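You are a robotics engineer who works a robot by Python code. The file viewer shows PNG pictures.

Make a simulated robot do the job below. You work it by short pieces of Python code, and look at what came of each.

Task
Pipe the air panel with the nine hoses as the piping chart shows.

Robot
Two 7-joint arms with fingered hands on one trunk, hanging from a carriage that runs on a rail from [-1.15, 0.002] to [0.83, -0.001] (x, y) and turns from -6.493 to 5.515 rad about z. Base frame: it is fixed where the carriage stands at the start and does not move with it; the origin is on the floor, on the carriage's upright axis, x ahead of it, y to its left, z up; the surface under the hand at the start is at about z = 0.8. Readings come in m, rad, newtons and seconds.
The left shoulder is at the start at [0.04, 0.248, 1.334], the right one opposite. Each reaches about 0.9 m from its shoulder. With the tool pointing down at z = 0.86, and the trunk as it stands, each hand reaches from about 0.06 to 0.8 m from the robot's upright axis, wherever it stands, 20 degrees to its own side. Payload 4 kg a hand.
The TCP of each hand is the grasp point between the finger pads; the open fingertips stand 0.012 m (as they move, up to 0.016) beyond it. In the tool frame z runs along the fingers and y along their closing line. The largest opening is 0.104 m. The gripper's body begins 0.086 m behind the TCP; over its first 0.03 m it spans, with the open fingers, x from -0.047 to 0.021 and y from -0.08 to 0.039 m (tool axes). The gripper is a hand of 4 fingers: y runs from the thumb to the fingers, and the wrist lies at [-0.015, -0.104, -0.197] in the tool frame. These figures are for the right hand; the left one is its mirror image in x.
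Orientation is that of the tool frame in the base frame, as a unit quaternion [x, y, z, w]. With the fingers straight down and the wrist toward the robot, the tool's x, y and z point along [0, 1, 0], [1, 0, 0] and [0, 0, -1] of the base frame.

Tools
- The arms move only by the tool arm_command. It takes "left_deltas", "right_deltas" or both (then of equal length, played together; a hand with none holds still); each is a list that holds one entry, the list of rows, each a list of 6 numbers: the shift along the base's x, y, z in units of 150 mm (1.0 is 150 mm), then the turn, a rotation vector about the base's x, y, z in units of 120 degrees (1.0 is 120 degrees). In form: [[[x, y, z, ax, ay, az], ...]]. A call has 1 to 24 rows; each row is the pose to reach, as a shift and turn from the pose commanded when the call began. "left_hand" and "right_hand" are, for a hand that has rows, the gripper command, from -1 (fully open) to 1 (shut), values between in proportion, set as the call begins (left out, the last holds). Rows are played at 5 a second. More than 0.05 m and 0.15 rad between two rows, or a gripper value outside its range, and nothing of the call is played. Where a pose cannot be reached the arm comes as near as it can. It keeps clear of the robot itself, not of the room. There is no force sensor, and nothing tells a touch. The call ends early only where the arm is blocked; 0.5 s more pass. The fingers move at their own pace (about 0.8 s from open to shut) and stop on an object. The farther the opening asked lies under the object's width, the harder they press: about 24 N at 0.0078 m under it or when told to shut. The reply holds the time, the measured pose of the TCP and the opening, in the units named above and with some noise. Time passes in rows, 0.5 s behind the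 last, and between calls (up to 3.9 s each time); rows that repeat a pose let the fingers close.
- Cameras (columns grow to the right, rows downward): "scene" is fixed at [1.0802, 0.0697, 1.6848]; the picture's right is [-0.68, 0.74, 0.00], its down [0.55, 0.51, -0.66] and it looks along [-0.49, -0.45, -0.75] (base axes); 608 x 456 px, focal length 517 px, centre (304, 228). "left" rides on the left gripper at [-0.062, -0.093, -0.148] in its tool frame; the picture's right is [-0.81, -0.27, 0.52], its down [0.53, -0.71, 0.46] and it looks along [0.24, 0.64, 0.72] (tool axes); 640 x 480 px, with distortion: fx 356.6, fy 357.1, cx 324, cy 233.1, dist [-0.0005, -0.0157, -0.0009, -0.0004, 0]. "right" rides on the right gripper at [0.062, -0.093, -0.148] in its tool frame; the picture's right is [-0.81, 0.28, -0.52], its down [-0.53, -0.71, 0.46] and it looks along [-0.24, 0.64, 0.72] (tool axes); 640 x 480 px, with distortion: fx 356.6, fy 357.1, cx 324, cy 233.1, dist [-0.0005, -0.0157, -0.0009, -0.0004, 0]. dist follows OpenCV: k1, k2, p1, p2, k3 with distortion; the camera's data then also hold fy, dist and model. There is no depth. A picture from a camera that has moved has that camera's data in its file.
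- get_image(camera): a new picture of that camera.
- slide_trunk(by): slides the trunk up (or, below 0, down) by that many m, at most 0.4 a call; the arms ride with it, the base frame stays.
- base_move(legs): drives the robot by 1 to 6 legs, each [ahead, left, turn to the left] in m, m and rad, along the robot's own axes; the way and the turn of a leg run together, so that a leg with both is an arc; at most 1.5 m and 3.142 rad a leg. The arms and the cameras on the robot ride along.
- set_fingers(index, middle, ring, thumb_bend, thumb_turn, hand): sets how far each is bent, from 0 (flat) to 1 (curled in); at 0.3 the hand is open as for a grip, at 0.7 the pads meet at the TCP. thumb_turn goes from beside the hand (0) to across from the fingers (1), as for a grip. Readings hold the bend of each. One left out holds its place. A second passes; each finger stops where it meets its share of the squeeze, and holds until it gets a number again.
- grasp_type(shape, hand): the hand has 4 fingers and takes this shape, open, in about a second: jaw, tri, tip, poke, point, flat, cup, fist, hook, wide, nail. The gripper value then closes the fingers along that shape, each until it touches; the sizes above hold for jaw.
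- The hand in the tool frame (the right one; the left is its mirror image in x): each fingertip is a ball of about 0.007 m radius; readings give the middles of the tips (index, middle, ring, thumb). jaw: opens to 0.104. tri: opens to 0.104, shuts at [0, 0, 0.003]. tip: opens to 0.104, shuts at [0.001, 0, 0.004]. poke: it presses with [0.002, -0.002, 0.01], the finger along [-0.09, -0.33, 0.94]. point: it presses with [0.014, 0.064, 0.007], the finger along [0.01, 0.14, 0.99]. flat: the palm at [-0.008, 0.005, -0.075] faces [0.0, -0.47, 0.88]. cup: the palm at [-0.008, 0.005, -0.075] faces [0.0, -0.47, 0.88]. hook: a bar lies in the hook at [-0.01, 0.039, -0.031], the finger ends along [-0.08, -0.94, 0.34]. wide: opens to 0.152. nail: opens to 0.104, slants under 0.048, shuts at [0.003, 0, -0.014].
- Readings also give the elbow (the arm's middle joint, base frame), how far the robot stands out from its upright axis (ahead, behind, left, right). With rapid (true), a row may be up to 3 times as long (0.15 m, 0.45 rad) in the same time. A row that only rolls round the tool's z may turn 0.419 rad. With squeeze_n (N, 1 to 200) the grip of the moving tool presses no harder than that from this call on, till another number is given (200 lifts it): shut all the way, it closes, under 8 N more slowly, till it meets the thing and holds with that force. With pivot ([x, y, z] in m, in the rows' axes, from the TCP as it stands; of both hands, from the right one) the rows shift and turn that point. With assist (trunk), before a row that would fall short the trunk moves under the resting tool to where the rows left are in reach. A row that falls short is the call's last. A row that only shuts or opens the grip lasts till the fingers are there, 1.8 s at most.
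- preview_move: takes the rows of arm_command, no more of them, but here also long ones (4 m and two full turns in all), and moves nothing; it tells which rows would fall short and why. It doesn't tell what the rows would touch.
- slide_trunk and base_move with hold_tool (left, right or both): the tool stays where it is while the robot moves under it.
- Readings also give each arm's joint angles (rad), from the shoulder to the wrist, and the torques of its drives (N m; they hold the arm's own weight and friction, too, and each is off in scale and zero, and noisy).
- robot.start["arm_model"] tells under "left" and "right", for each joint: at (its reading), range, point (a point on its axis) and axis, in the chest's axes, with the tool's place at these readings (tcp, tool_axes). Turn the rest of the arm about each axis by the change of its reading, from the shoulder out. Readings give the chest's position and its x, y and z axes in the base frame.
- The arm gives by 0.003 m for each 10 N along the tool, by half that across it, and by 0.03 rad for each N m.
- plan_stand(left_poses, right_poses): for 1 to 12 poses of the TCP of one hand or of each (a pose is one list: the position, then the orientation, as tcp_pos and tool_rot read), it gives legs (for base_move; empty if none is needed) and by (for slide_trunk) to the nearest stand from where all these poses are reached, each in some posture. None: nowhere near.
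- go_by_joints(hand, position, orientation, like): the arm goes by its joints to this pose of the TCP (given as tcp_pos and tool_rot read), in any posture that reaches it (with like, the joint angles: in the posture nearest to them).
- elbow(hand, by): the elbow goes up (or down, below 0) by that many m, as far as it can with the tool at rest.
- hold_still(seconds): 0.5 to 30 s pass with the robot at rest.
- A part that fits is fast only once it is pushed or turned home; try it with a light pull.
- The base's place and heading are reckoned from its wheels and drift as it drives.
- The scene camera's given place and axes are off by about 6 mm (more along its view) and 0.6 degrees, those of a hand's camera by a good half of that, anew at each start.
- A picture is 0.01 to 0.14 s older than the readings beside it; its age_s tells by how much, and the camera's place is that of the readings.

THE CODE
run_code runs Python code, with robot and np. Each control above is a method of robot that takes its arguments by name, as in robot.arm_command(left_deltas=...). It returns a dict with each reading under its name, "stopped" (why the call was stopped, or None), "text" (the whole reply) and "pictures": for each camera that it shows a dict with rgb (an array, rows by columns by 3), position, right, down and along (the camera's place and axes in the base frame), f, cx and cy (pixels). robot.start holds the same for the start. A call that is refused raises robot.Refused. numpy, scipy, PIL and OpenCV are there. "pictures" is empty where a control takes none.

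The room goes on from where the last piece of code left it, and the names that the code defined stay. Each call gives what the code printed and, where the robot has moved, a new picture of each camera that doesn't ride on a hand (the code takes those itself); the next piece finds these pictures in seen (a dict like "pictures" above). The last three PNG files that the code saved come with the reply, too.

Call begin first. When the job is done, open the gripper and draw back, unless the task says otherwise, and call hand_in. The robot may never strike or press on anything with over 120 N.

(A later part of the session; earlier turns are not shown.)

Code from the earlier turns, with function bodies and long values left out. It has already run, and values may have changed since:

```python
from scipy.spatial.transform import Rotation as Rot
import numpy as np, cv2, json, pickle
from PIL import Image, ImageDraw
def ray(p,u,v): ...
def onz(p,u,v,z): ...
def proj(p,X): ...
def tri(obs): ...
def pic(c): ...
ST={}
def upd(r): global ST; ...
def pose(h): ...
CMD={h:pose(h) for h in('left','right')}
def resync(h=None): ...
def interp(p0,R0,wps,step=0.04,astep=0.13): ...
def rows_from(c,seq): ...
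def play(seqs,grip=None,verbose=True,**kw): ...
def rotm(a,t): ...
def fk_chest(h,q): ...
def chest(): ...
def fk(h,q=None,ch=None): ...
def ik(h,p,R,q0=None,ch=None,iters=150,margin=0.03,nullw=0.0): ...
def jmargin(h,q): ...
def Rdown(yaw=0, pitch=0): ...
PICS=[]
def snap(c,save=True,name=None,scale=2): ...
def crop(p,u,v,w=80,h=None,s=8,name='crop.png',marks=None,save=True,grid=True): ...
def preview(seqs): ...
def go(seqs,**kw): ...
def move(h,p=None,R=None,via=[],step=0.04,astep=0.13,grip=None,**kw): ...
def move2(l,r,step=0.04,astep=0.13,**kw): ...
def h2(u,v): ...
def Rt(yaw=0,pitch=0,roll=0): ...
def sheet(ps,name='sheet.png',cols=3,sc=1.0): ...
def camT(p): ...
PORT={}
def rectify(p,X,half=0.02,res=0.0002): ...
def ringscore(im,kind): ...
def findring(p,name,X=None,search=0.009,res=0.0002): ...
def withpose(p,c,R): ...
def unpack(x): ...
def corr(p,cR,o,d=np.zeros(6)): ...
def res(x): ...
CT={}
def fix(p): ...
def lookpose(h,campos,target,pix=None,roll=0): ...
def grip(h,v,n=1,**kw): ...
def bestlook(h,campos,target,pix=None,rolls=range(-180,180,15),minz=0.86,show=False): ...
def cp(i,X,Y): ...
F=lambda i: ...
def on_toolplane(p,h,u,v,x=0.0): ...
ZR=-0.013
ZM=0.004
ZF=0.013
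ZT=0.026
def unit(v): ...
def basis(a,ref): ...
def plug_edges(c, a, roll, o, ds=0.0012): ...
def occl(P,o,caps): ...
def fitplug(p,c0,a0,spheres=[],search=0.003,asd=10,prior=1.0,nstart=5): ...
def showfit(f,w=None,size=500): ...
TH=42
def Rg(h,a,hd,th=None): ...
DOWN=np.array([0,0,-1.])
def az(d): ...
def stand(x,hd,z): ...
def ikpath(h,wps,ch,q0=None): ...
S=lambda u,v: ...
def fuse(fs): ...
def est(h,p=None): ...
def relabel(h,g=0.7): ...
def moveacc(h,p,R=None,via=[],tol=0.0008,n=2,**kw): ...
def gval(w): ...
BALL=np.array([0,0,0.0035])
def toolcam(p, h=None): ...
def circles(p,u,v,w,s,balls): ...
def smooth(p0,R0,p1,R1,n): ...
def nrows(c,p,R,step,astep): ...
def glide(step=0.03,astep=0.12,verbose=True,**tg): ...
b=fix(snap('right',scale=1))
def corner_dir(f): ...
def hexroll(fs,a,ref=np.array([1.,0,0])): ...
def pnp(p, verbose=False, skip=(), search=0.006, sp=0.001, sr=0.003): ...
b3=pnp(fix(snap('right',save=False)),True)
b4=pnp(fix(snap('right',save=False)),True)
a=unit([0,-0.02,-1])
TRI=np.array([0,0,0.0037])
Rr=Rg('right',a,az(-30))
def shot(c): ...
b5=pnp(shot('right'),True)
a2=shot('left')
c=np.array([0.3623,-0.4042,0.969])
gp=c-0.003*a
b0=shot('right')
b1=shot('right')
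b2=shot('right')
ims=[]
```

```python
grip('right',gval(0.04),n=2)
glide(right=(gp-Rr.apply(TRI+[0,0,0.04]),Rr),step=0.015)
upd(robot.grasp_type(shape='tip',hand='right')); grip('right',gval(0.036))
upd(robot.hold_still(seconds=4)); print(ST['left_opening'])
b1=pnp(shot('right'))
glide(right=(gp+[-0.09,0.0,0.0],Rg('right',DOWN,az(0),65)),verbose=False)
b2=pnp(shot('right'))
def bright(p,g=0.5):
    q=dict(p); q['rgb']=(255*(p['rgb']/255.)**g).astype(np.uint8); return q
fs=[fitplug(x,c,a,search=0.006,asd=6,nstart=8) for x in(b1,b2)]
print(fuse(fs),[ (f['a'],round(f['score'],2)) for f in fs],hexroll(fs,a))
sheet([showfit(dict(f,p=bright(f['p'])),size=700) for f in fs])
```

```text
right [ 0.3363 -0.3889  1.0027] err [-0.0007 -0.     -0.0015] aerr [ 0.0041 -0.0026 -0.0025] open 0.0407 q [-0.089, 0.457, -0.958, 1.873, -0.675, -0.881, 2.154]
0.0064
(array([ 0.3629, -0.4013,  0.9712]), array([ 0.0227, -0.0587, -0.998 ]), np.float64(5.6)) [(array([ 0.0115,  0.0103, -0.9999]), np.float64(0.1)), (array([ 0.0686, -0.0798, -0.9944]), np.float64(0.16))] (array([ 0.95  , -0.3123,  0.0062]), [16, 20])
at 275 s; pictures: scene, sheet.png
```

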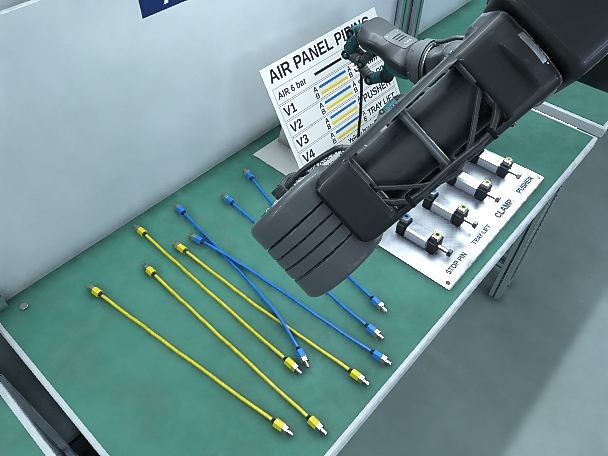

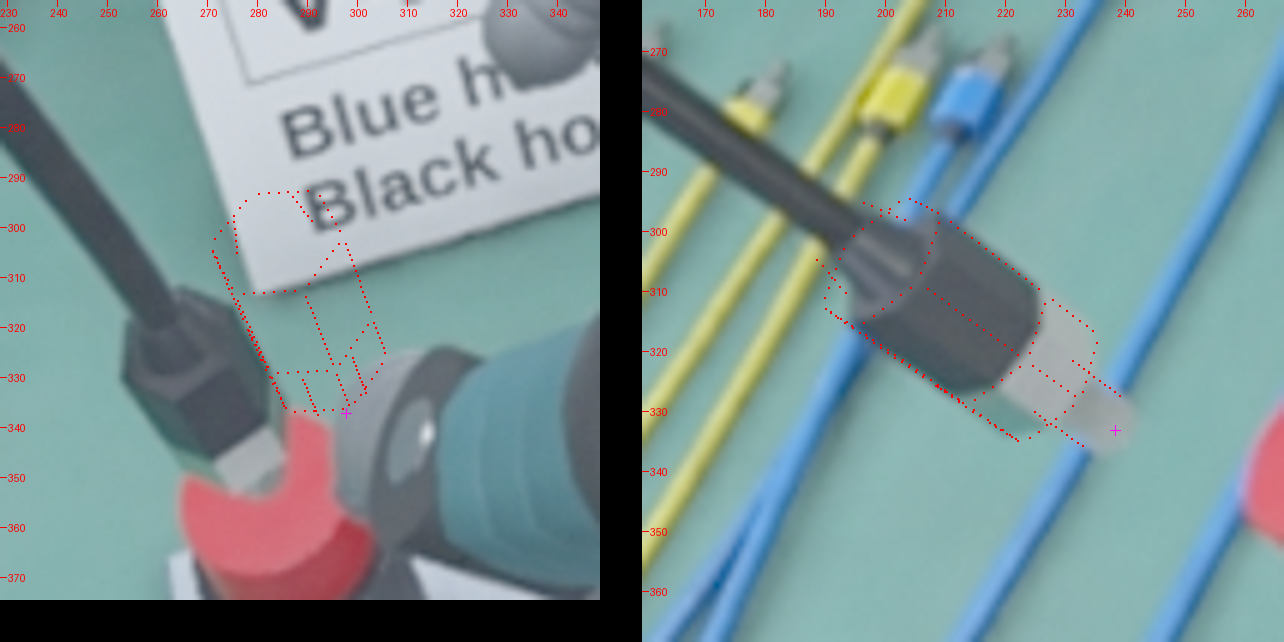

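```python
pts=np.array([onz(b1,*uv,0.982) for uv in[(253,330),(260,334.5),(272,328),(275,317),(266,312),(254,319)]]); m=pts.mean(0)
print(np.degrees(np.arctan2(*(pts-m)[:,[1,0]].T))%60,np.linalg.norm(pts-m,axis=1))
upd(robot.hold_still(seconds=8)); print(ST['left_opening'])
b2=pnp(shot('right'))
glide(right=(gp-Rr.apply(TRI+[0,0,0.04]),Rr),verbose=False)
b1=pnp(shot('right'))
fs=[fitplug(x,c,a,search=0.006,asd=6,nstart=8) for x in(b1,b2)]
print(fuse(fs),[ (f['a'],round(f['score'],2)) for f in fs],hexroll(fs,a))
sheet([showfit(dict(f,p=bright(f['p'])),size=700) for f in fs])
```

```text
[20.2906  7.819  13.3629 14.307  11.1691 16.8091] [0.0066 0.007  0.0065 0.0073 0.0074 0.0069]
0.0064
(array([ 0.3647, -0.4023,  0.9684]), array([ 0.0174, -0.0743, -0.9971]), np.float64(0.2)) [(array([ 0.0138, -0.0674, -0.9976]), np.float64(0.11)), (array([ 0.0802, -0.1   , -0.9917]), np.float64(0.16))] (array([ 0.9523, -0.305 ,  0.0061]), [14, 20])
at 291 s; pictures: scene, sheet.png
```

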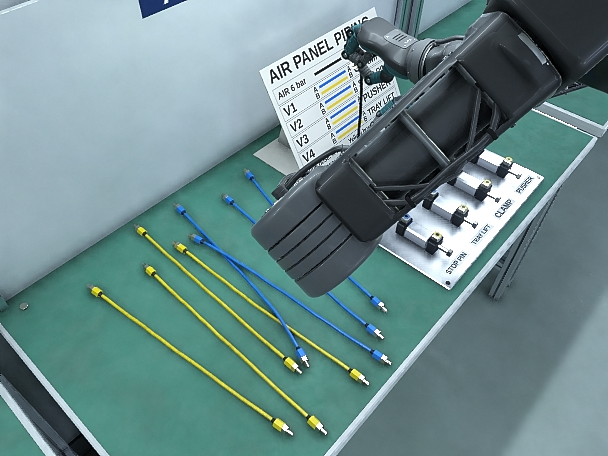

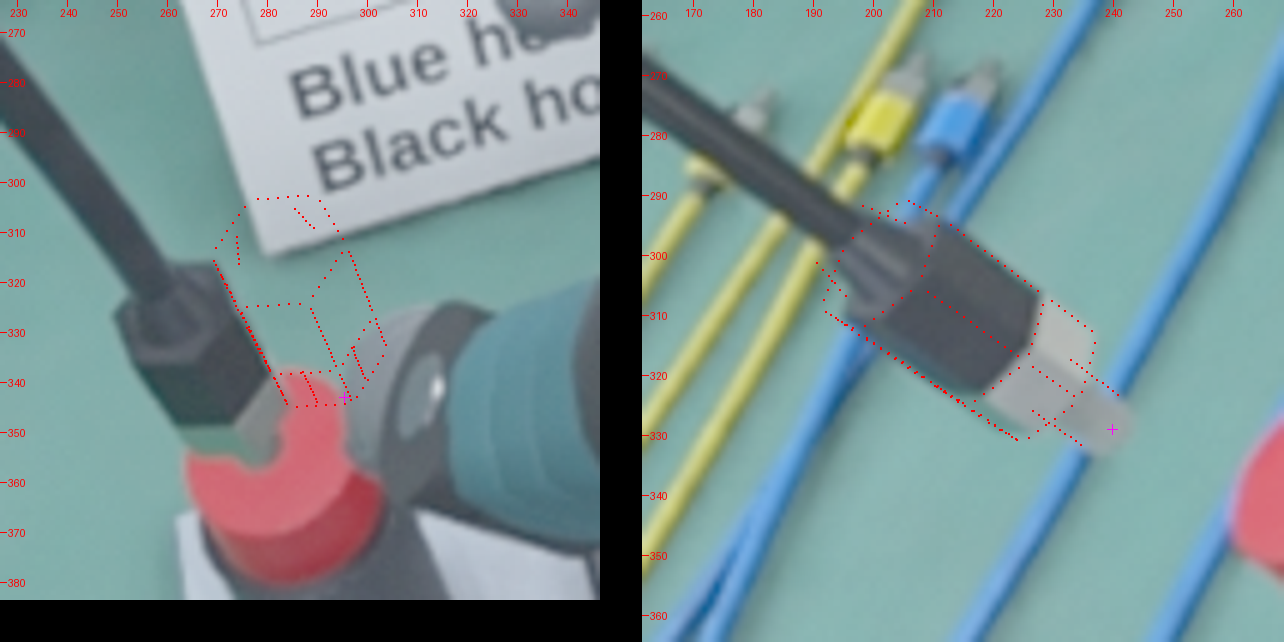

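```python
X1,e=tri([(b1,266.5,337),(b2,215.5,312)]); print(X1,e)
b1=pnp(shot('right'))
fs=[fitplug(x,X1,[0.03,-0.05,-1],search=0.0015,asd=5,nstart=6) for x in(b1,b2)]
c,a,e=fuse(fs); cd,L=hexroll(fs[:1],a); print(c,a,e,L,cd)
im0=showfit(dict(fs[0],p=bright(b1)),size=600)
# hd along a corner direction -> closing axis across the flats
ang=np.degrees(np.arctan2(cd[1],cd[0])); ang=(ang+30+30)%60-30-30; print('az',ang)
Rr=Rg('right',a,az(ang)); gp=c-0.002*a
glide(right=(gp-Rr.apply(BALL+[0,0,0.02]),Rr),verbose=False); relabel('right')
glide(right=(gp-Rr.apply(BALL),Rr),step=0.012)
b0=shot('right'); print(ST['right_fingertips'])
grip('right',1.0,n=3,squeeze_n=10); print(ST['right_opening'],ST['right_fingertips'],'L',ST['left_opening'])
b1=shot('right')
upd(robot.hold_still(seconds=5)); print(ST['right_opening'],ST['right_fingertips'],'L',ST['left_opening'])
b2=shot('right')
sheet([im0]+[crop(bright(x),310,300,100,100,5,save=False) for x in (b0,b1,b2)],cols=4,sc=0.85)
```

```text
[ 0.3803 -0.4076  0.9574] [array([-0.6, -3.5]), array([-0.3,  3.2])]
[ 0.3801 -0.4079  0.9571] [-0.0025 -0.0531 -0.9986] 3.4 [15] [ 0.9664 -0.2568  0.0112]
az -14.881642133407297
right [ 0.3778 -0.4065  0.9621] err [-0.      0.0006  0.0004] aerr [-0.0002  0.001   0.0068] open 0.0361 q [0.106, 0.443, -1.094, 1.644, -0.613, -0.623, 2.124]
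[[-0.0002, 0.0248, 0.0045], [-0.0086, -0.004, -0.0466], [-0.0248, -0.0065, -0.0549], [0.0011, -0.0258, 0.0032]]
0.008 [[0.0017, 0.0094, 0.0039], [-0.0091, -0.004, -0.0531], [-0.024, -0.0076, -0.0613], [-0.0001, -0.0148, 0.0035]] L 0.0068
0.0076 [[0.0014, 0.0099, 0.0045], [-0.0081, -0.0032, -0.0565], [-0.0254, -0.0044, -0.0637], [0.0004, -0.0148, 0.003]] L 0.0065
at 300 s; pictures: scene, sheet.png
```

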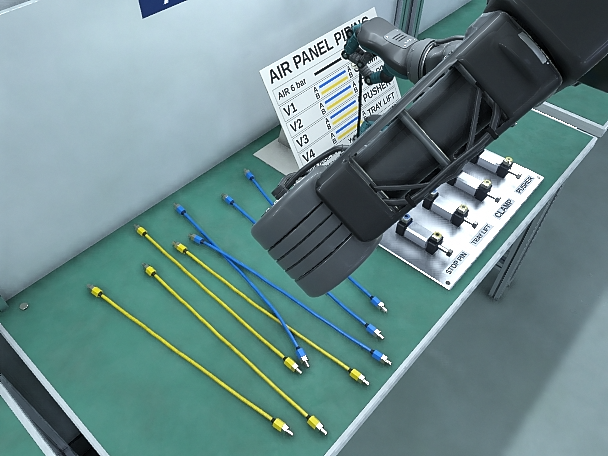

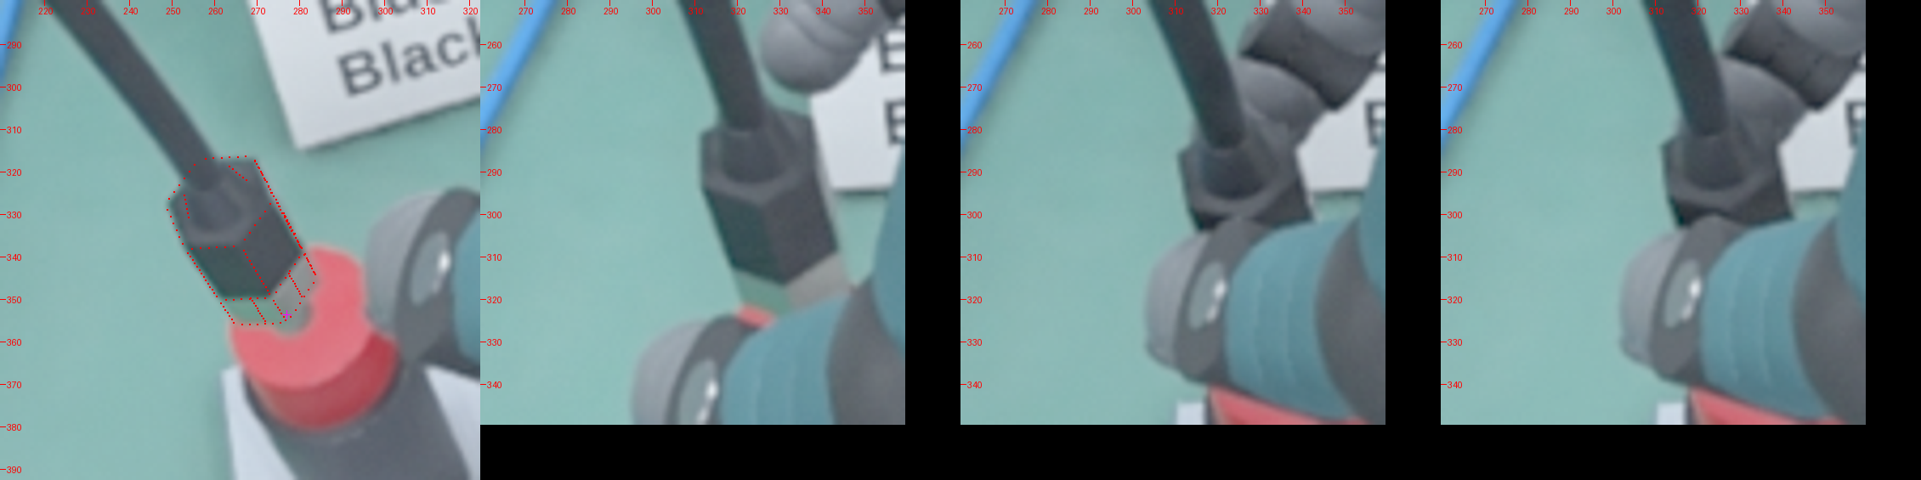

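```python
ims=[]
def watch(h,n,dt,ims):
    for k in range(n):
        upd(robot.hold_still(seconds=dt)); f=np.array(ST[h+'_fingertips']); print(ST['time'],ST[h+'_opening'],f[0],f[3],'other',ST[('left' if h=='right' else 'right')+'_opening'])
        ims.append(crop(bright(shot(h),0.7),325,300,80,80,5,save=False))
watch('right',2,5,ims)
grip('right',1.0,n=1,squeeze_n=200)
watch('right',3,4,ims)
sheet(ims,cols=5)
```

```text
305.1 0.0066 [0.0014 0.0101 0.0053] [ 0.0004 -0.0148  0.003 ] other 0.0065
310.1 0.0066 [0.0014 0.0101 0.0053] [ 0.0004 -0.0148  0.003 ] other 0.0065
314.9 0.0 [ 0.0038 -0.0103 -0.0015] [-0.0051  0.0029 -0.0002] other 0.0071
319.3 0.0 [ 0.0038 -0.0103 -0.0015] [-0.0051  0.0029 -0.0002] other 0.007
323.6 0.0 [ 0.0038 -0.0103 -0.0015] [-0.0051  0.0029 -0.0002] other 0.007
at 324 s; pictures: scene, sheet.png
```

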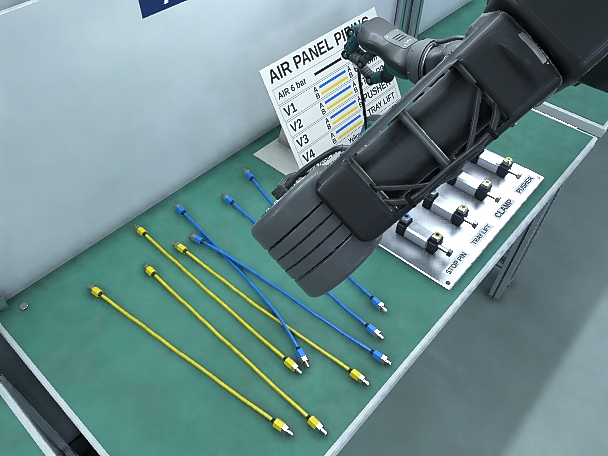

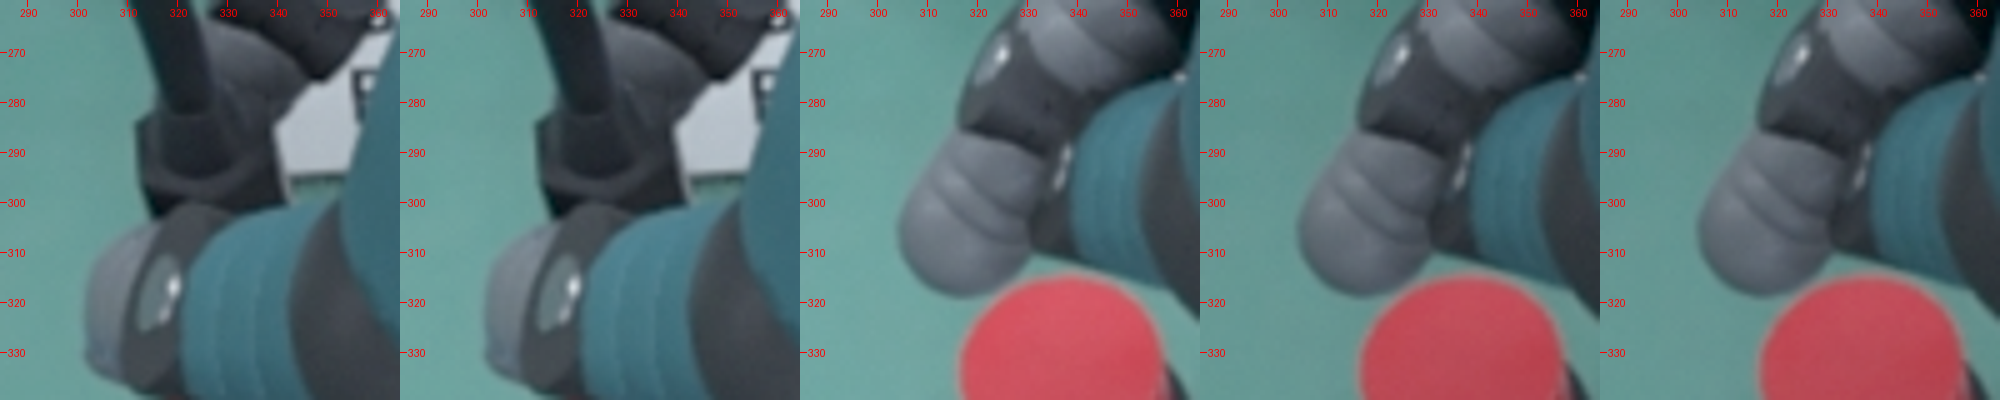

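```python
def colmap(rgb,color):
    im=rgb.astype(np.float32); R,G,B=im[...,0],im[...,1],im[...,2]
    if color=='blue': return np.clip(((B-G)/(B+20)-0.15)/0.12,0,1)*np.clip((G-R-10)/20,0,1)*np.clip((B-60)/30,0,1)
    if color=='yellow': return np.clip(((np.minimum(R,G)-B)/(G+20)-0.2)/0.2,0,1)
    return np.clip((75-G)/25,0,1)*np.clip((22-(G-R))/10,0,1)
def detect(p,c0,a0,color,search=0.02):
    # coarse colour match of the hex body; returns corrected centre at the same depth
    o=np.array(p['position']); c0=np.array(c0,float); a0=unit(a0); e1,e2=basis(a0,o-c0)
    t=np.linspace(0,6.283,12,endpoint=False); ring=np.outer(np.cos(t),e1)+np.outer(np.sin(t),e2)
    u0=proj(p,c0); sc=p['f']/np.dot(c0-o,p['along']); n=int(0.03*sc); ns=int(search*sc)
    def poly(r,z0,z1):
        m=np.zeros((2*n+1,2*n+1),np.uint8); uv=proj(p,np.vstack([c0+r*ring+a0*z0,c0+r*ring+a0*z1]))-u0+n
        cv2.fillConvexPoly(m,cv2.convexHull((uv*16).astype(np.int32)),1,shift=4); return m>0
    body=poly(0.0074,ZR,ZM); outer=poly(0.0115,ZR-0.002,ZF); hose=poly(0.0045,-0.03,ZR)
    if np.dot(o-c0,a0)>0: body&=~poly(0.0074,ZM,ZF)
    T=body/body.sum()-0.8*(outer&~body&~hose)/(outer&~body&~hose).sum()
    x0,y0=int(round(u0[0]))-n-ns,int(round(u0[1]))-n-ns
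    im=np.array(Image.fromarray(p['rgb']).crop((x0,y0,x0+2*(n+ns)+1,y0+2*(n+ns)+1)))
    cm=colmap(im,color); cm[im.sum(2)==0]=0
    C=cv2.matchTemplate(cm.astype(np.float32),T.astype(np.float32),cv2.TM_CCORR)
    yy,xx=np.mgrid[-ns:ns+1,-ns:ns+1]; C2=C-0.1*(xx**2+yy**2)/max(ns,1)**2
    j,i=np.unravel_index(C2.argmax(),C.shape)
    oo,d=ray(p,x0+n+i,y0+n+j)
    return oo+d*np.dot(c0-o,p['along'])/np.dot(d,p['along']),float(C[j,i])
def findplug(p,c0,a0,color,search=0.02,asd=8,spheres=[]):
    c1,s=detect(p,c0,a0,color,search)
    f=fitplug(p,c1,a0,spheres=spheres,search=0.0015,asd=asd,nstart=4); f['cs']=s
    return f
def pick_az(cd,pref):
    ang=np.degrees(np.arctan2(cd[1],cd[0])); return pref+(ang-pref+30)%60-30
grip('right',gval(0.036),n=2,squeeze_n=10)
glide(right=(gp+[-0.09,0.0,0.0],Rg('right',DOWN,az(0),65)),verbose=False)
upd(robot.hold_still(seconds=3))
b2=pnp(shot('right'))
glide(right=(gp-Rr.apply(BALL+[0,0,0.04]),Rr),verbose=False)
b1=pnp(shot('right'))
fs=[findplug(x,c,a,'black',0.03) for x in(b1,b2)]
c,a,e=fuse(fs); print(c,a,e,[ (f['a'],round(f['score'],2),round(f['cs'],2)) for f in fs],hexroll(fs,a),ST['left_opening'])
sheet([showfit(dict(f,p=bright(f['p'])),size=600) for f in fs]+[crop(shot('left'),330,290,120,120,5,save=False)])
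```

```text
[ 0.3961 -0.4136  0.9563] [-0.0359 -0.0736 -0.9966] 0.5 [(array([-0.0073, -0.1398, -0.9902]), np.float64(0.17), 0.69), (array([ 0.1512, -0.1387, -0.9787]), np.float64(0.15), 0.76)] (array([ 0.9867, -0.1608, -0.0236]), [0, 20]) 0.0071
at 337 s; pictures: scene, sheet.png
```

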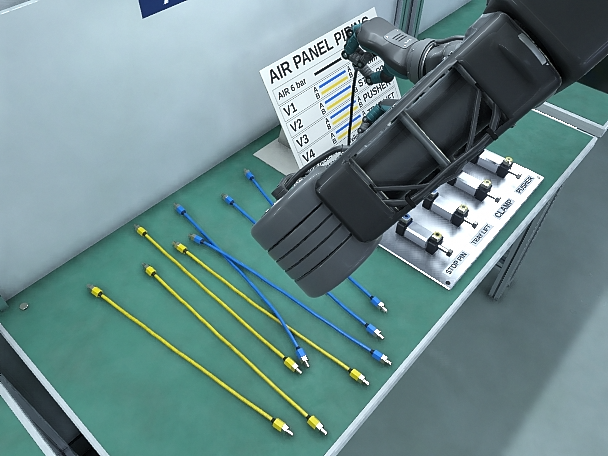

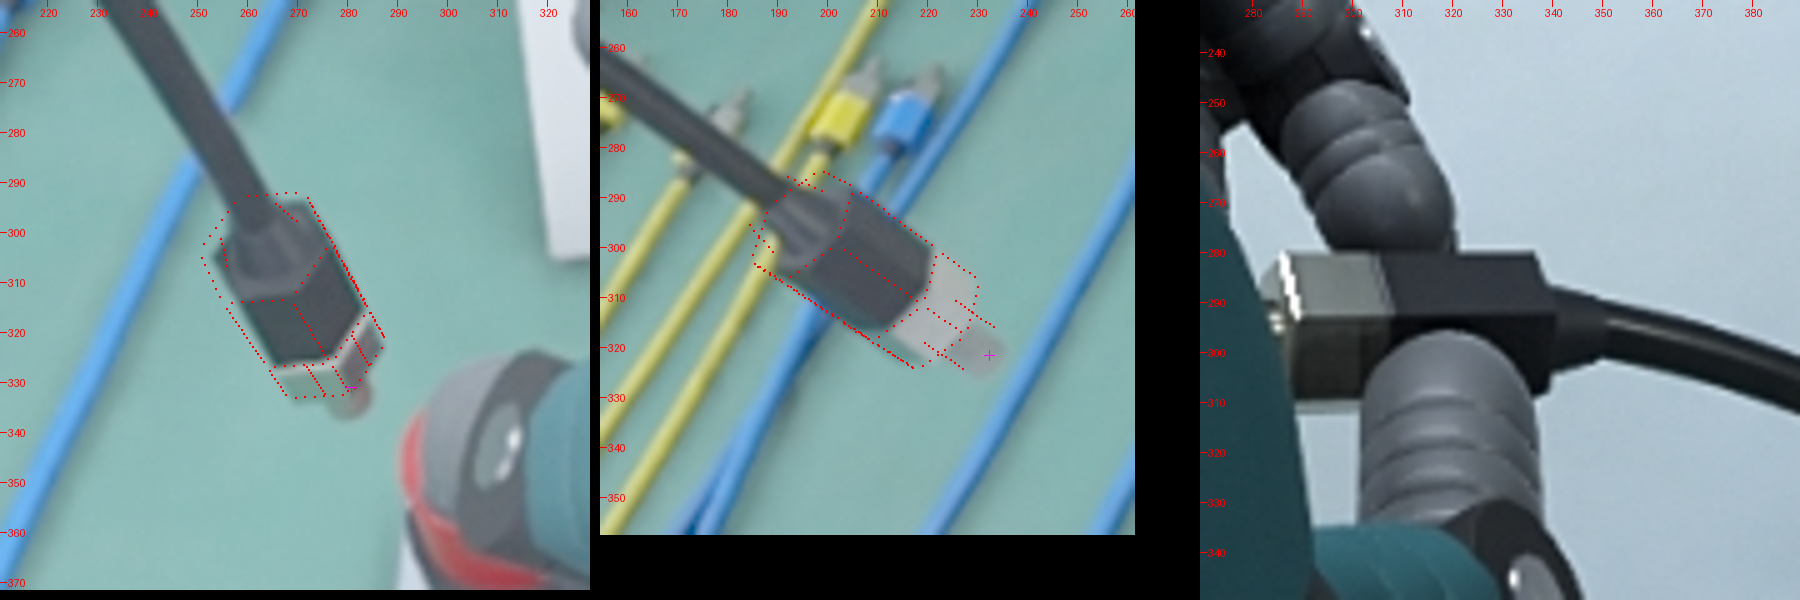

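```python
a=unit([0,-0.08,-1]); Rr=Rg('right',a,az(-4)); gp=c-0.003*a
glide(right=(gp-Rr.apply(BALL+[0,0,0.025]),Rr),verbose=False); relabel('right')
b1=shot('right'); f=findplug(b1,c,a,'black',0.008); print(f['c']-c,f['cs']); c=f['c']; gp=c-0.003*a
glide(right=(gp-Rr.apply(BALL),Rr),step=0.012)
b0=shot('right')
grip('right',1.0,n=3,squeeze_n=10); print(ST['right_opening'],ST['right_fingertips'],'L',ST['left_opening'])
ims=[showfit(dict(f,p=bright(f['p'])),size=400),crop(bright(b0,0.7),325,300,80,80,5,save=False)]
watch('right',2,2,ims)
sheet(ims,cols=4)
```

```text
[-0.0004 -0.0006  0.0005] 0.665614902973175
right [ 0.3938 -0.4149  0.9613] err [ 0.0005 -0.0013 -0.0011] aerr [-0.0057 -0.0021 -0.0039] open 0.0376 q [0.286, 0.487, -1.258, 1.593, -0.538, -0.511, 2.126]
0.0113 [[0.0012, 0.0089, 0.0044], [-0.0082, -0.0036, -0.0562], [-0.0246, -0.0057, -0.0628], [0.0002, -0.014, 0.0022]] L 0.007
343.6 0.0114 [0.0012 0.0089 0.0044] [-0.0011 -0.0138  0.0029] other 0.007
345.6 0.0114 [0.0012 0.0089 0.0044] [-0.0011 -0.0138  0.0029] other 0.007
at 346 s; pictures: scene, sheet.png
```

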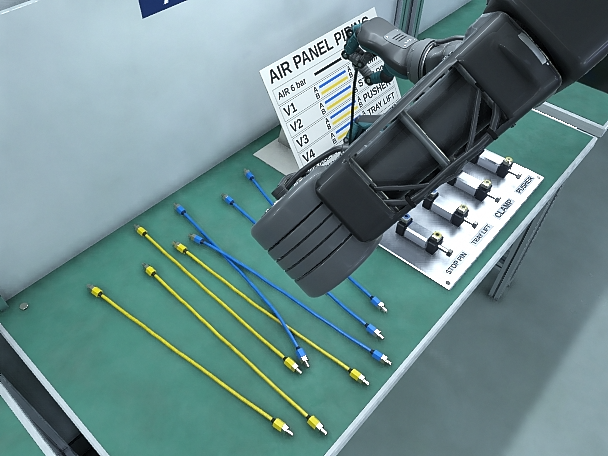

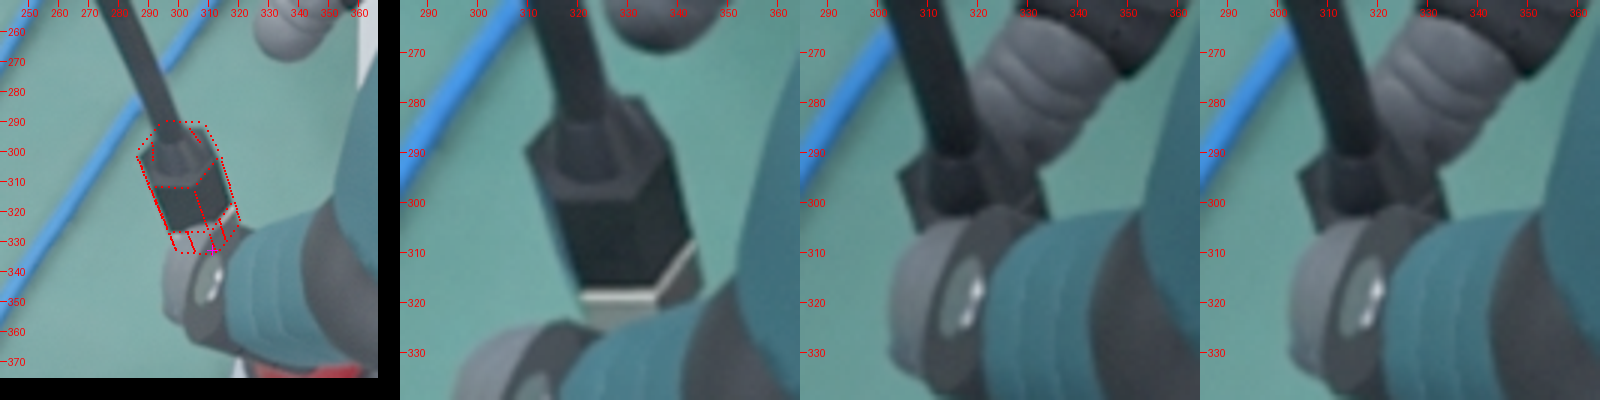

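```python
def atool(h,th=None):
    th=np.radians(TH if th is None else th); return np.array([(-1 if h=='right' else 1)*np.sin(th),0,np.cos(th)])
at=atool('right'); pc=toolcam(bright(b0,0.7))
print(proj(pc,BALL-0.010*at),proj(pc,BALL-0.017*at))
bn=shot('right'); f=np.array(ST['right_fingertips'])
i0=circles(pc,325,300,110,7,[([-0.0002,0.0252,0.0042],0.007),([0.0,-0.026,0.003],0.0075),(BALL-0.010*at,0.0005),(BALL-0.017*at,0.0005)])
i1=circles(toolcam(bright(bn,0.7)),325,300,110,7,[(f[0],0.007),(f[3],0.0075),(BALL-0.010*at+[0,-0.0025,0],0.0005)])
sheet([i0,i1])
```

```text
[321.9946 286.6463] [319.6316 278.1315]
at 346 s; pictures: sheet.png
```

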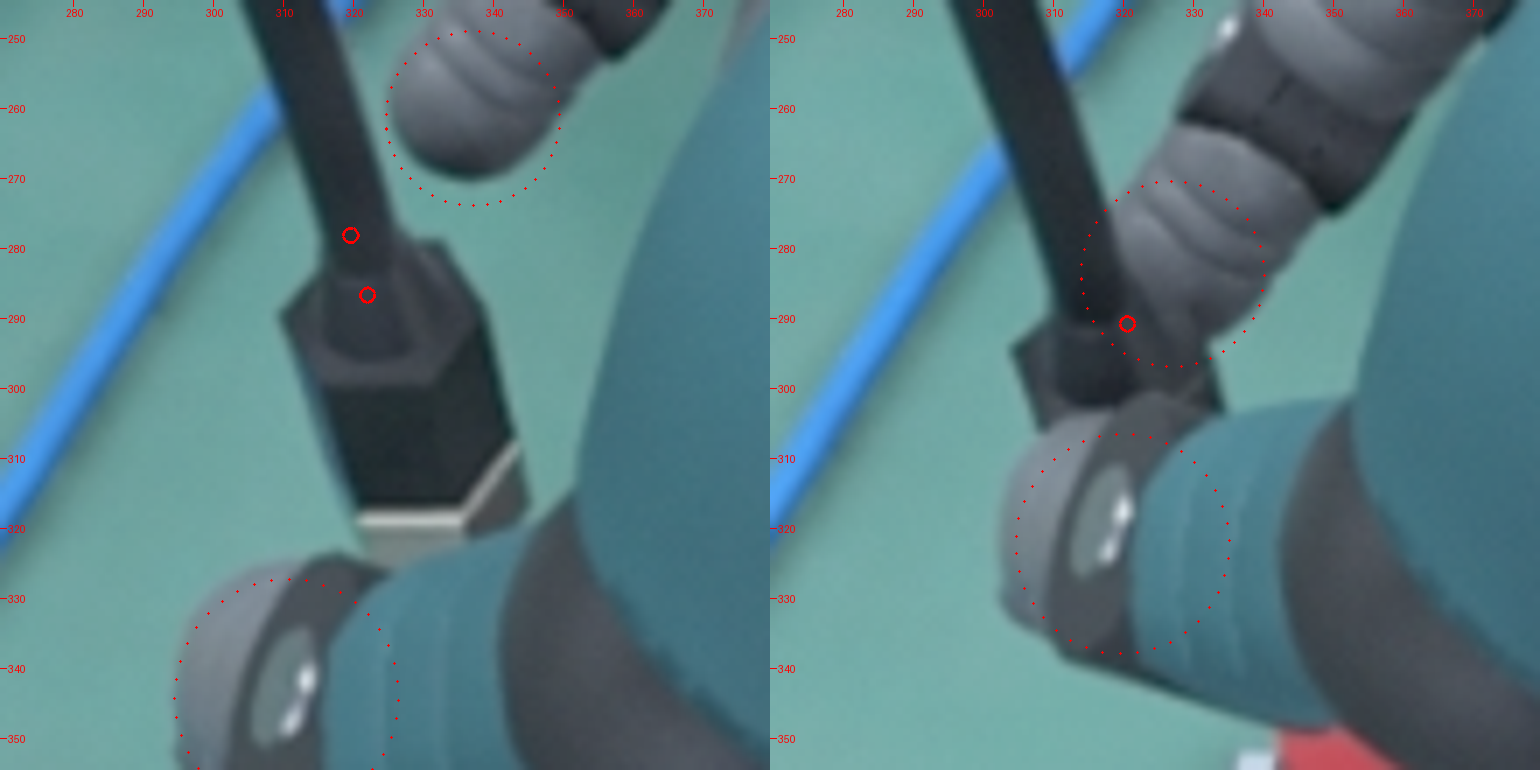

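```python
GR={'right':BALL+0.0075*at+[0,-0.0025,0]}   # plug centre in tool frame (rough)
Rr=Rg('right',DOWN,az(-25))
pr=PORT['PP']+[0,0,0.09]-Rr.apply(GR['right'])
RL=CMD['left'][1]*Rot.from_euler('y',-50,degrees=True)
glide(right=(pr,Rr),left=([0.47,-0.37,1.16],CMD['left'][1]*Rot.from_euler('y',-20,degrees=True)))
print(ST['right_opening'],ST['left_opening'])
glide(left=([0.53,-0.36,1.04],RL))
print(ST['right_opening'],ST['left_opening'])
a1=shot('left'); b1=shot('right'); sheet([a1,b1])
```

```text
right [ 0.3189 -0.3746  0.9536] err [ 0.0008 -0.0005 -0.0009] aerr [ 0.002  -0.0056 -0.0052] open 0.0114 q [0.021, 0.569, -1.112, 1.765, -0.696, -0.778, 2.346]
left [ 0.4701 -0.3712  1.1609] err [ 0.0001 -0.0012  0.0009] aerr [ 0.0029  0.0041 -0.0055] open 0.007 q [0.408, 1.122, -1.527, 2.36, -1.037, -1.082, 2.075]
0.0114 0.007
left [ 0.5291 -0.361   1.0417] err [-0.0009 -0.001   0.0017] aerr [-0.0033 -0.0003 -0.0018] open 0.0066 q [-0.564, 0.264, 0.042, 1.707, -0.833, 0.771, 1.576]
0.0121 0.0066
at 351 s; pictures: scene, sheet.png
```

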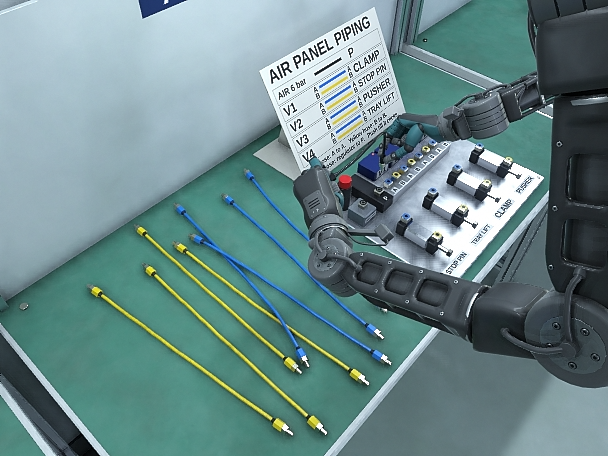

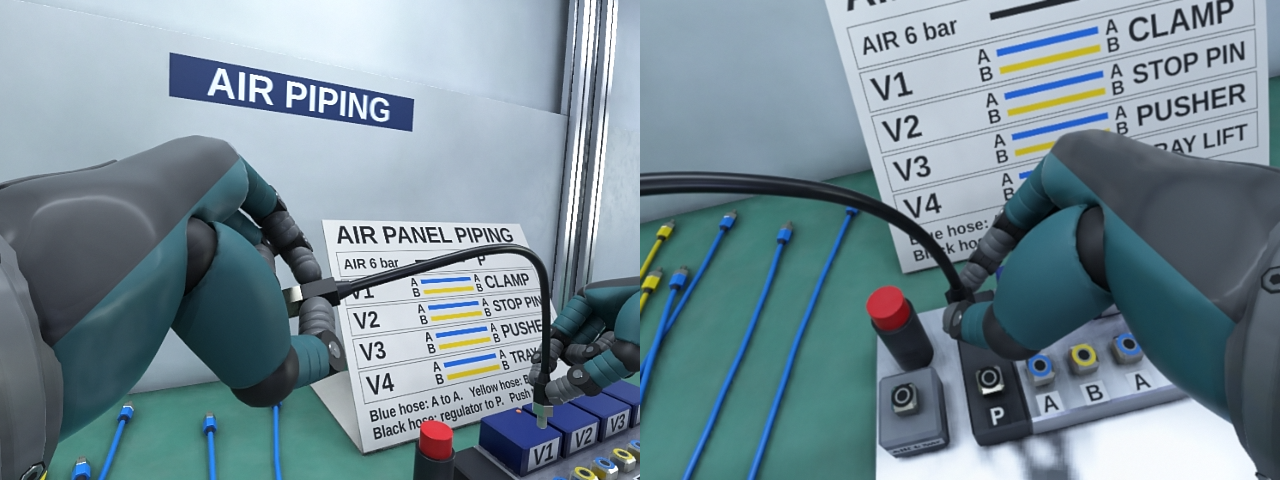

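```python
RL=Rot.from_euler('x',22,degrees=True)*CMD['left'][1]
pr=PORT['PP']+[0,0,0.026+0.015]-Rr.apply(GR['right'])
glide(right=(pr,Rr),left=([0.47,-0.36,0.985],RL))
print(ST['right_opening'],ST['left_opening'])
a1=pnp(shot('left'),True); b1=pnp(shot('right'),True); sheet([a1,b1])
cw=pose('right')[0]+Rr.apply(GR['right'])
sheet([crop(bright(a1,0.7),*proj(a1,cw-[0,0,0.015]),110,110,7,save=False,marks=[proj(a1,cw),proj(a1,PORT['PP'])]),crop(bright(b1,0.7),325,300,110,110,7,save=False)],name='crop.png')
```

```text
right [ 0.3194 -0.3735  0.9061] err [0.0013 0.0006 0.0006] aerr [ 0.0027 -0.0076 -0.0025] open 0.0121 q [0.017, 0.494, -1.112, 1.573, -0.829, -0.684, 2.475]
left [ 0.4693 -0.3605  0.9857] err [-0.0007 -0.0005  0.0007] aerr [-0.      0.0023 -0.0045] open 0.0066 q [-0.457, 0.456, -0.29, 1.716, -1.002, 0.347, 2.026]
0.0121 0.0066
pnp 5 d [-1.7 -0.1  0.2 -0.4  0.1 -0.6] rms 0.0945
pnp 1 d [ 0.1  0.   0.   0.  -0.2  0.1] rms 0.0015
at 353 s; pictures: scene, sheet.png, crop.png
```

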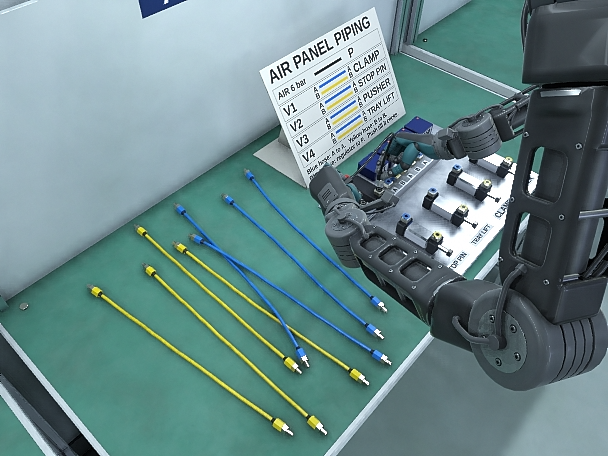

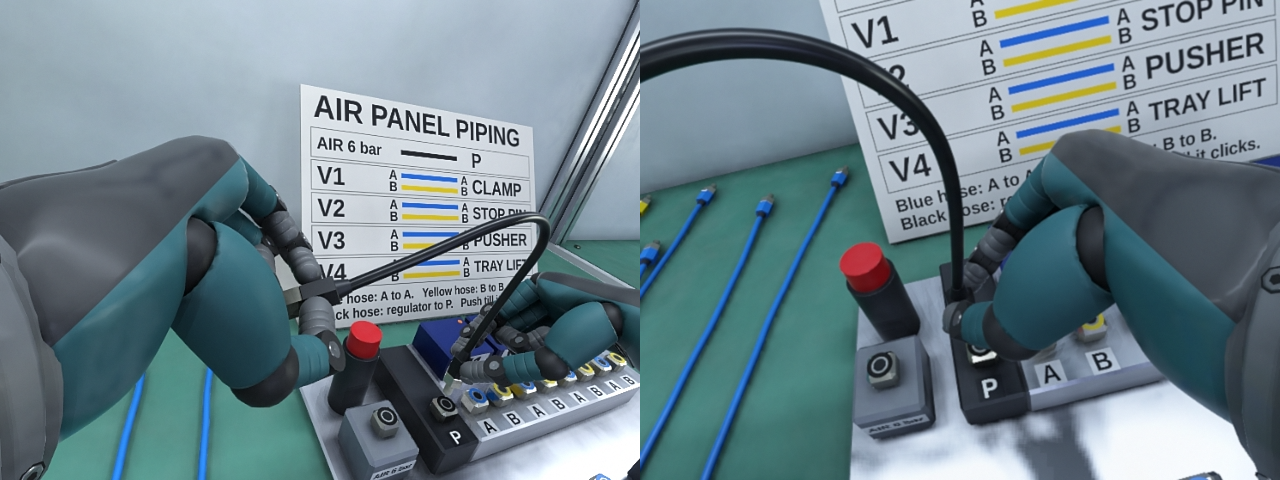

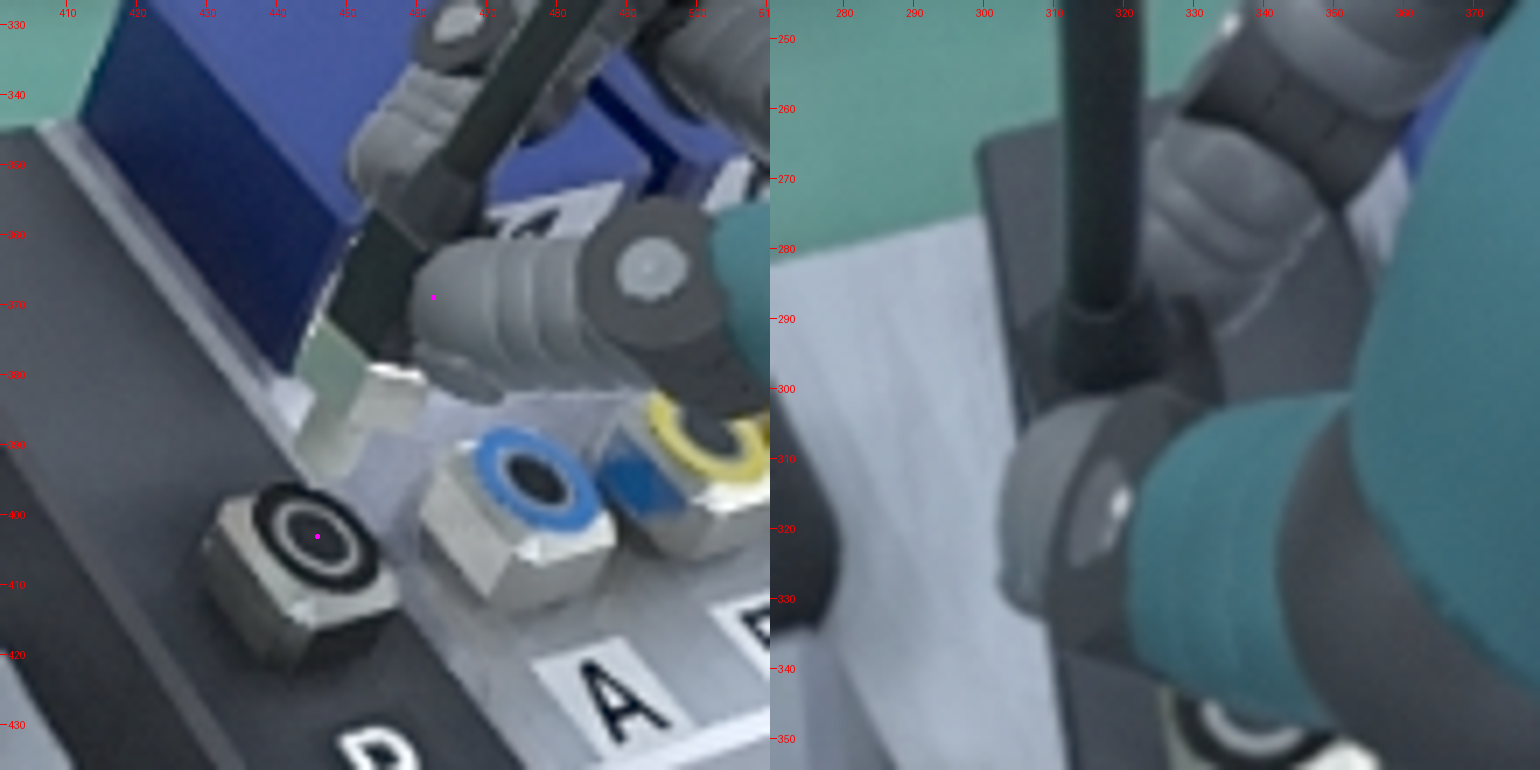

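```python
def fingers(h,T=None):
    t,R=T or pose(h); f=np.array(ST[h+'_fingertips']); S=[]
    nail=ST[h+'_shape']=='nail'
    for tip,j,r in((f[0],np.array([0,0.0105,-0.0135]) if not nail else np.array([0,0.016,-0.005]),0.0072),(f[3],np.array([0,-0.011,-0.018]) if not nail else np.array([0,-0.019,-0.008]),0.008)):
        for s in(0,0.5,1,1.5): S.append((t+R.apply(tip+s*j),r+0.0007*s))
    return S
def toolpose(p):
    c,Rc=camT(p); h=p['cam']; R=Rc*CT[h][1].inv(); return c-R.apply(CT[h][0]),R
T=toolpose(b1); sp=fingers('right',T)
print(a1['position'],b1['position'])
Xr,e=tri([(a1,463.5,355.5),(b1,318.5,297)]); print('rear',Xr,e)
Xb,e=tri([(a1,466,350),(b1,317.3,288)]); print('boot',Xb,e)
f=fitplug(a1,Xr+[0,0,-0.013],DOWN,spheres=sp,search=0.003,asd=15); print(f['c'],f['a'],f['score'])
# planes of the axis in both views
def plane(p,uv1,uv2): return unit(np.cross(ray(p,*uv1)[1],ray(p,*uv2)[1]))
n1=plane(a1,(466,350),(447,391)); n2=plane(b1,(317.3,288),(317,270)); ax=unit(np.cross(n1,n2)); ax*=-np.sign(ax[2]); print('axis',ax,'in tool',T[1].inv().apply(ax),at)
sheet([showfit(dict(f,p=bright(a1)),size=700)])
```

```text
[ 0.5412 -0.2303  1.093 ] [ 0.3139 -0.266   1.0563]
rear [ 0.3252 -0.3736  0.9079] [array([0.6, 1.8]), array([-0.7, -2.7])]
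boot [ 0.3246 -0.3746  0.9133] [array([0.4, 1.2]), array([-0.5, -1.8])]
[ 0.3258 -0.3741  0.8946] [ 0.0186  0.0102 -0.9998] 0.20090618078919315
axis [ 0.1855  0.1423 -0.9723] in tool [-0.5747 -0.203   0.7928] [-0.6691  0.      0.7431]
at 353 s; pictures: sheet.png
```

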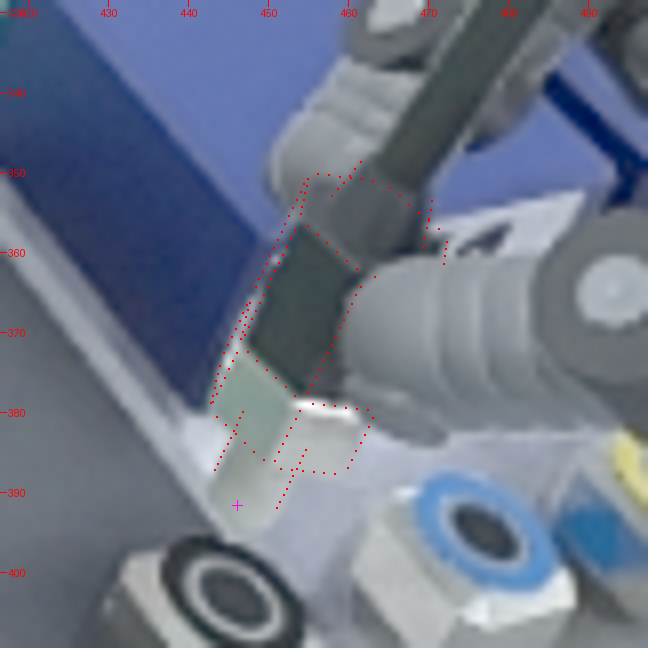

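```python
def orbit(h,center,deg,dp=np.zeros(3),n=None):
    p0,R0=CMD[h]; n=n or int(max(3,abs(deg)/4)); seq=[]
    for i in range(1,n+1):
        t=i/n; t=t*t*(3-2*t); Rz=Rot.from_euler('z',deg*t,degrees=True)
        seq.append((center+Rz.apply(p0-center)+t*np.array(dp),Rz*R0))
    return go({h:seq},verbose=False)
f1=f
orbit('left',PORT['PP'],-48)
a2=pnp(shot('left'),True); b2=pnp(shot('right'),True)
f2=fitplug(a2,f1['c'],DOWN,spheres=sp,search=0.003,asd=10)
c,ax,e=fuse([f1,f2]); tip,e2=tri([(a1,*f1['ut']),(a2,*f2['ut'])]); print(c,ax,e,'tip',tip,e2,(tip-PORT['PP'])*1000,f2['a'],f2['score'],ST['right_opening'],ST['left_opening'])
sheet([showfit(dict(f2,p=bright(a2)),w=70,size=640),crop(bright(b2,0.7),325,300,90,90,7,save=False),a2])
```

```text
pnp 4 d [-0.1  1.1 -0.1  0.5 -0.4  1. ] rms 0.0555
pnp 1 d [ 0.1 -0.   0.  -0.1 -0.1  0. ] rms 0.0015
[ 0.3254 -0.3743  0.8943] [ 0.0058  0.0025 -1.    ] 0.1 tip [ 0.3255 -0.3742  0.8685] [array([ 0.3, -0.3]), array([-0.1,  0.5])] [ 4.2727 -1.3364 14.1057] [-0.0206  0.0095 -0.9997] 0.24395742387170968 0.012 0.0065
at 356 s; pictures: scene, sheet.png
```

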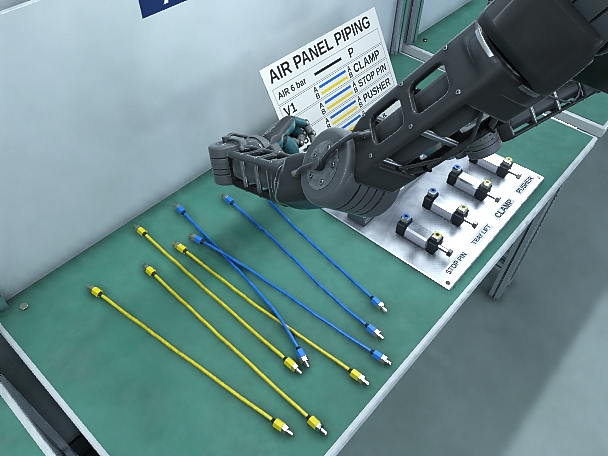

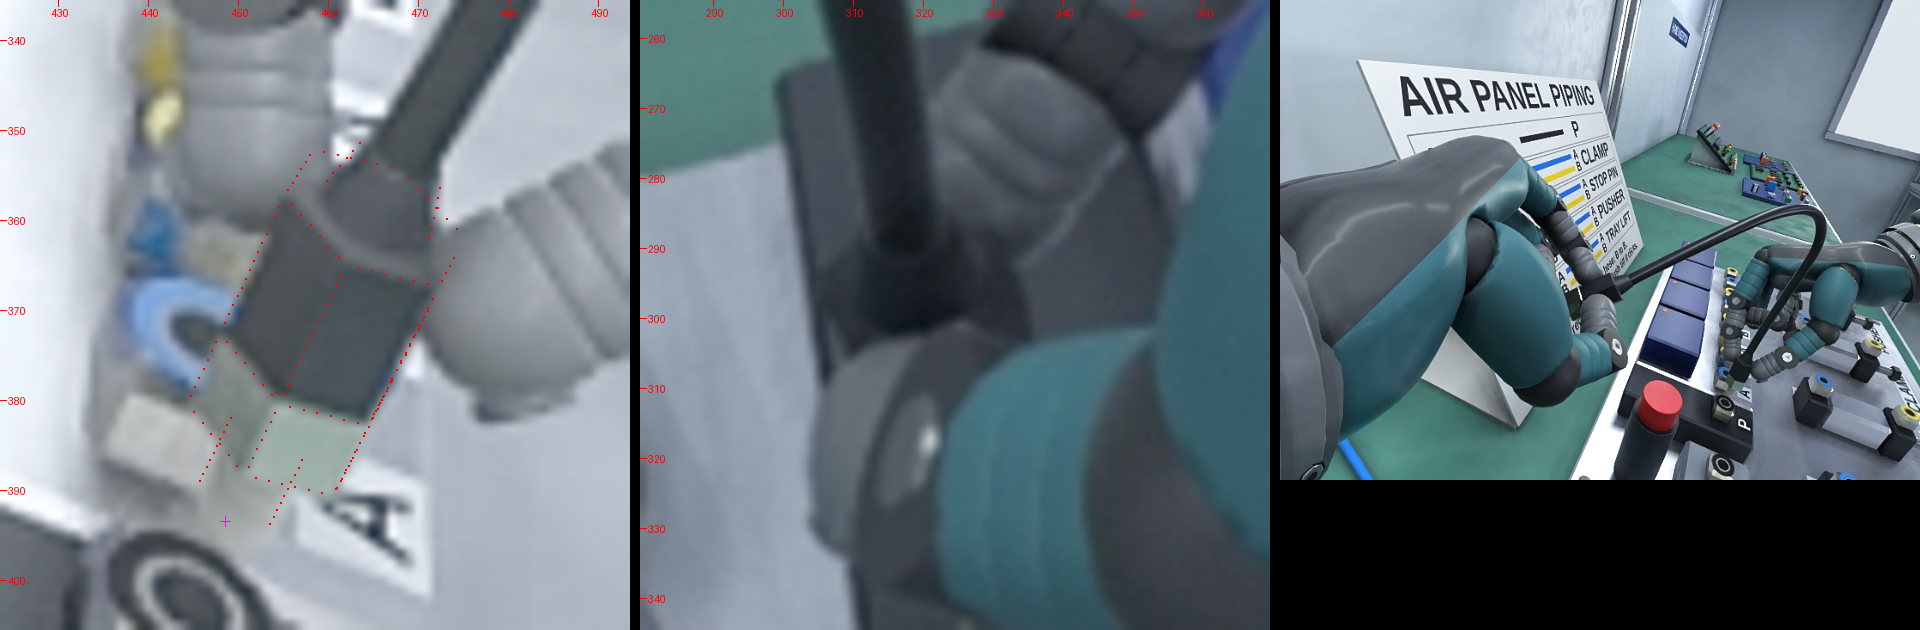

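```python
def dmove(h,d,step=0.004,**kw):
    return play({h:interp(*CMD[h],[(CMD[h][0]+np.array(d),CMD[h][1])],step)},verbose=False,**kw)
def track(h,obs,c,ax,port,search=0.0015,asd=5):
    p=shot(obs); p=withpose(p,*camT(OBS))
    f=fitplug(p,c,ax,spheres=fingers(h),search=search,asd=asd,nstart=3)
    return f
OBS=a2
d=PORT['PP']+[0,0,0.003]-tip
dmove('right',d); c=c+d
ims=[]
def stepdown(dz,n):
    global c
    for k in range(n):
        if dz: dmove('right',[0,0,-dz]); c=c+[0,0,-dz]
        p=withpose(shot('left'),*camT(OBS))
        ft=np.array(ST['right_fingertips'])
        print('cmd z',CMD['right'][0][2].round(4),'tcp',pose('right')[0],ST['right_opening'],ft[0],ft[3],'nominal depth',((PORT['PP'][2]-c[2]+ZT)*1000).round(1))
        ims.append(crop(bright(p,0.7),*proj(p,PORT['PP']+[0,0,0.014]),60,70,7,save=False,marks=[proj(p,c+ZT*DOWN),proj(p,c+ZR*DOWN)]))
stepdown(0,1); stepdown(0.003,3)
sheet(ims,cols=4)
```

```text
cmd z 0.8944 tcp [ 0.315  -0.3729  0.8945] 0.0119 [0.0003 0.0097 0.0042] [ 0.0001 -0.0138  0.0016] nominal depth -2.9
cmd z 0.8914 tcp [ 0.3145 -0.3718  0.8909] 0.0116 [0.0003 0.0097 0.0042] [ 0.0014 -0.0142  0.0021] nominal depth 0.1
cmd z 0.8884 tcp [ 0.3136 -0.3736  0.8881] 0.0116 [0.0003 0.0097 0.0042] [ 0.0014 -0.0142  0.0021] nominal depth 3.1
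cmd z 0.8854 tcp [ 0.3134 -0.3733  0.8877] 0.0114 [0.0003 0.0097 0.0042] [ 0.0014 -0.0142  0.0021] nominal depth 6.1
at 358 s; pictures: scene, sheet.png
```

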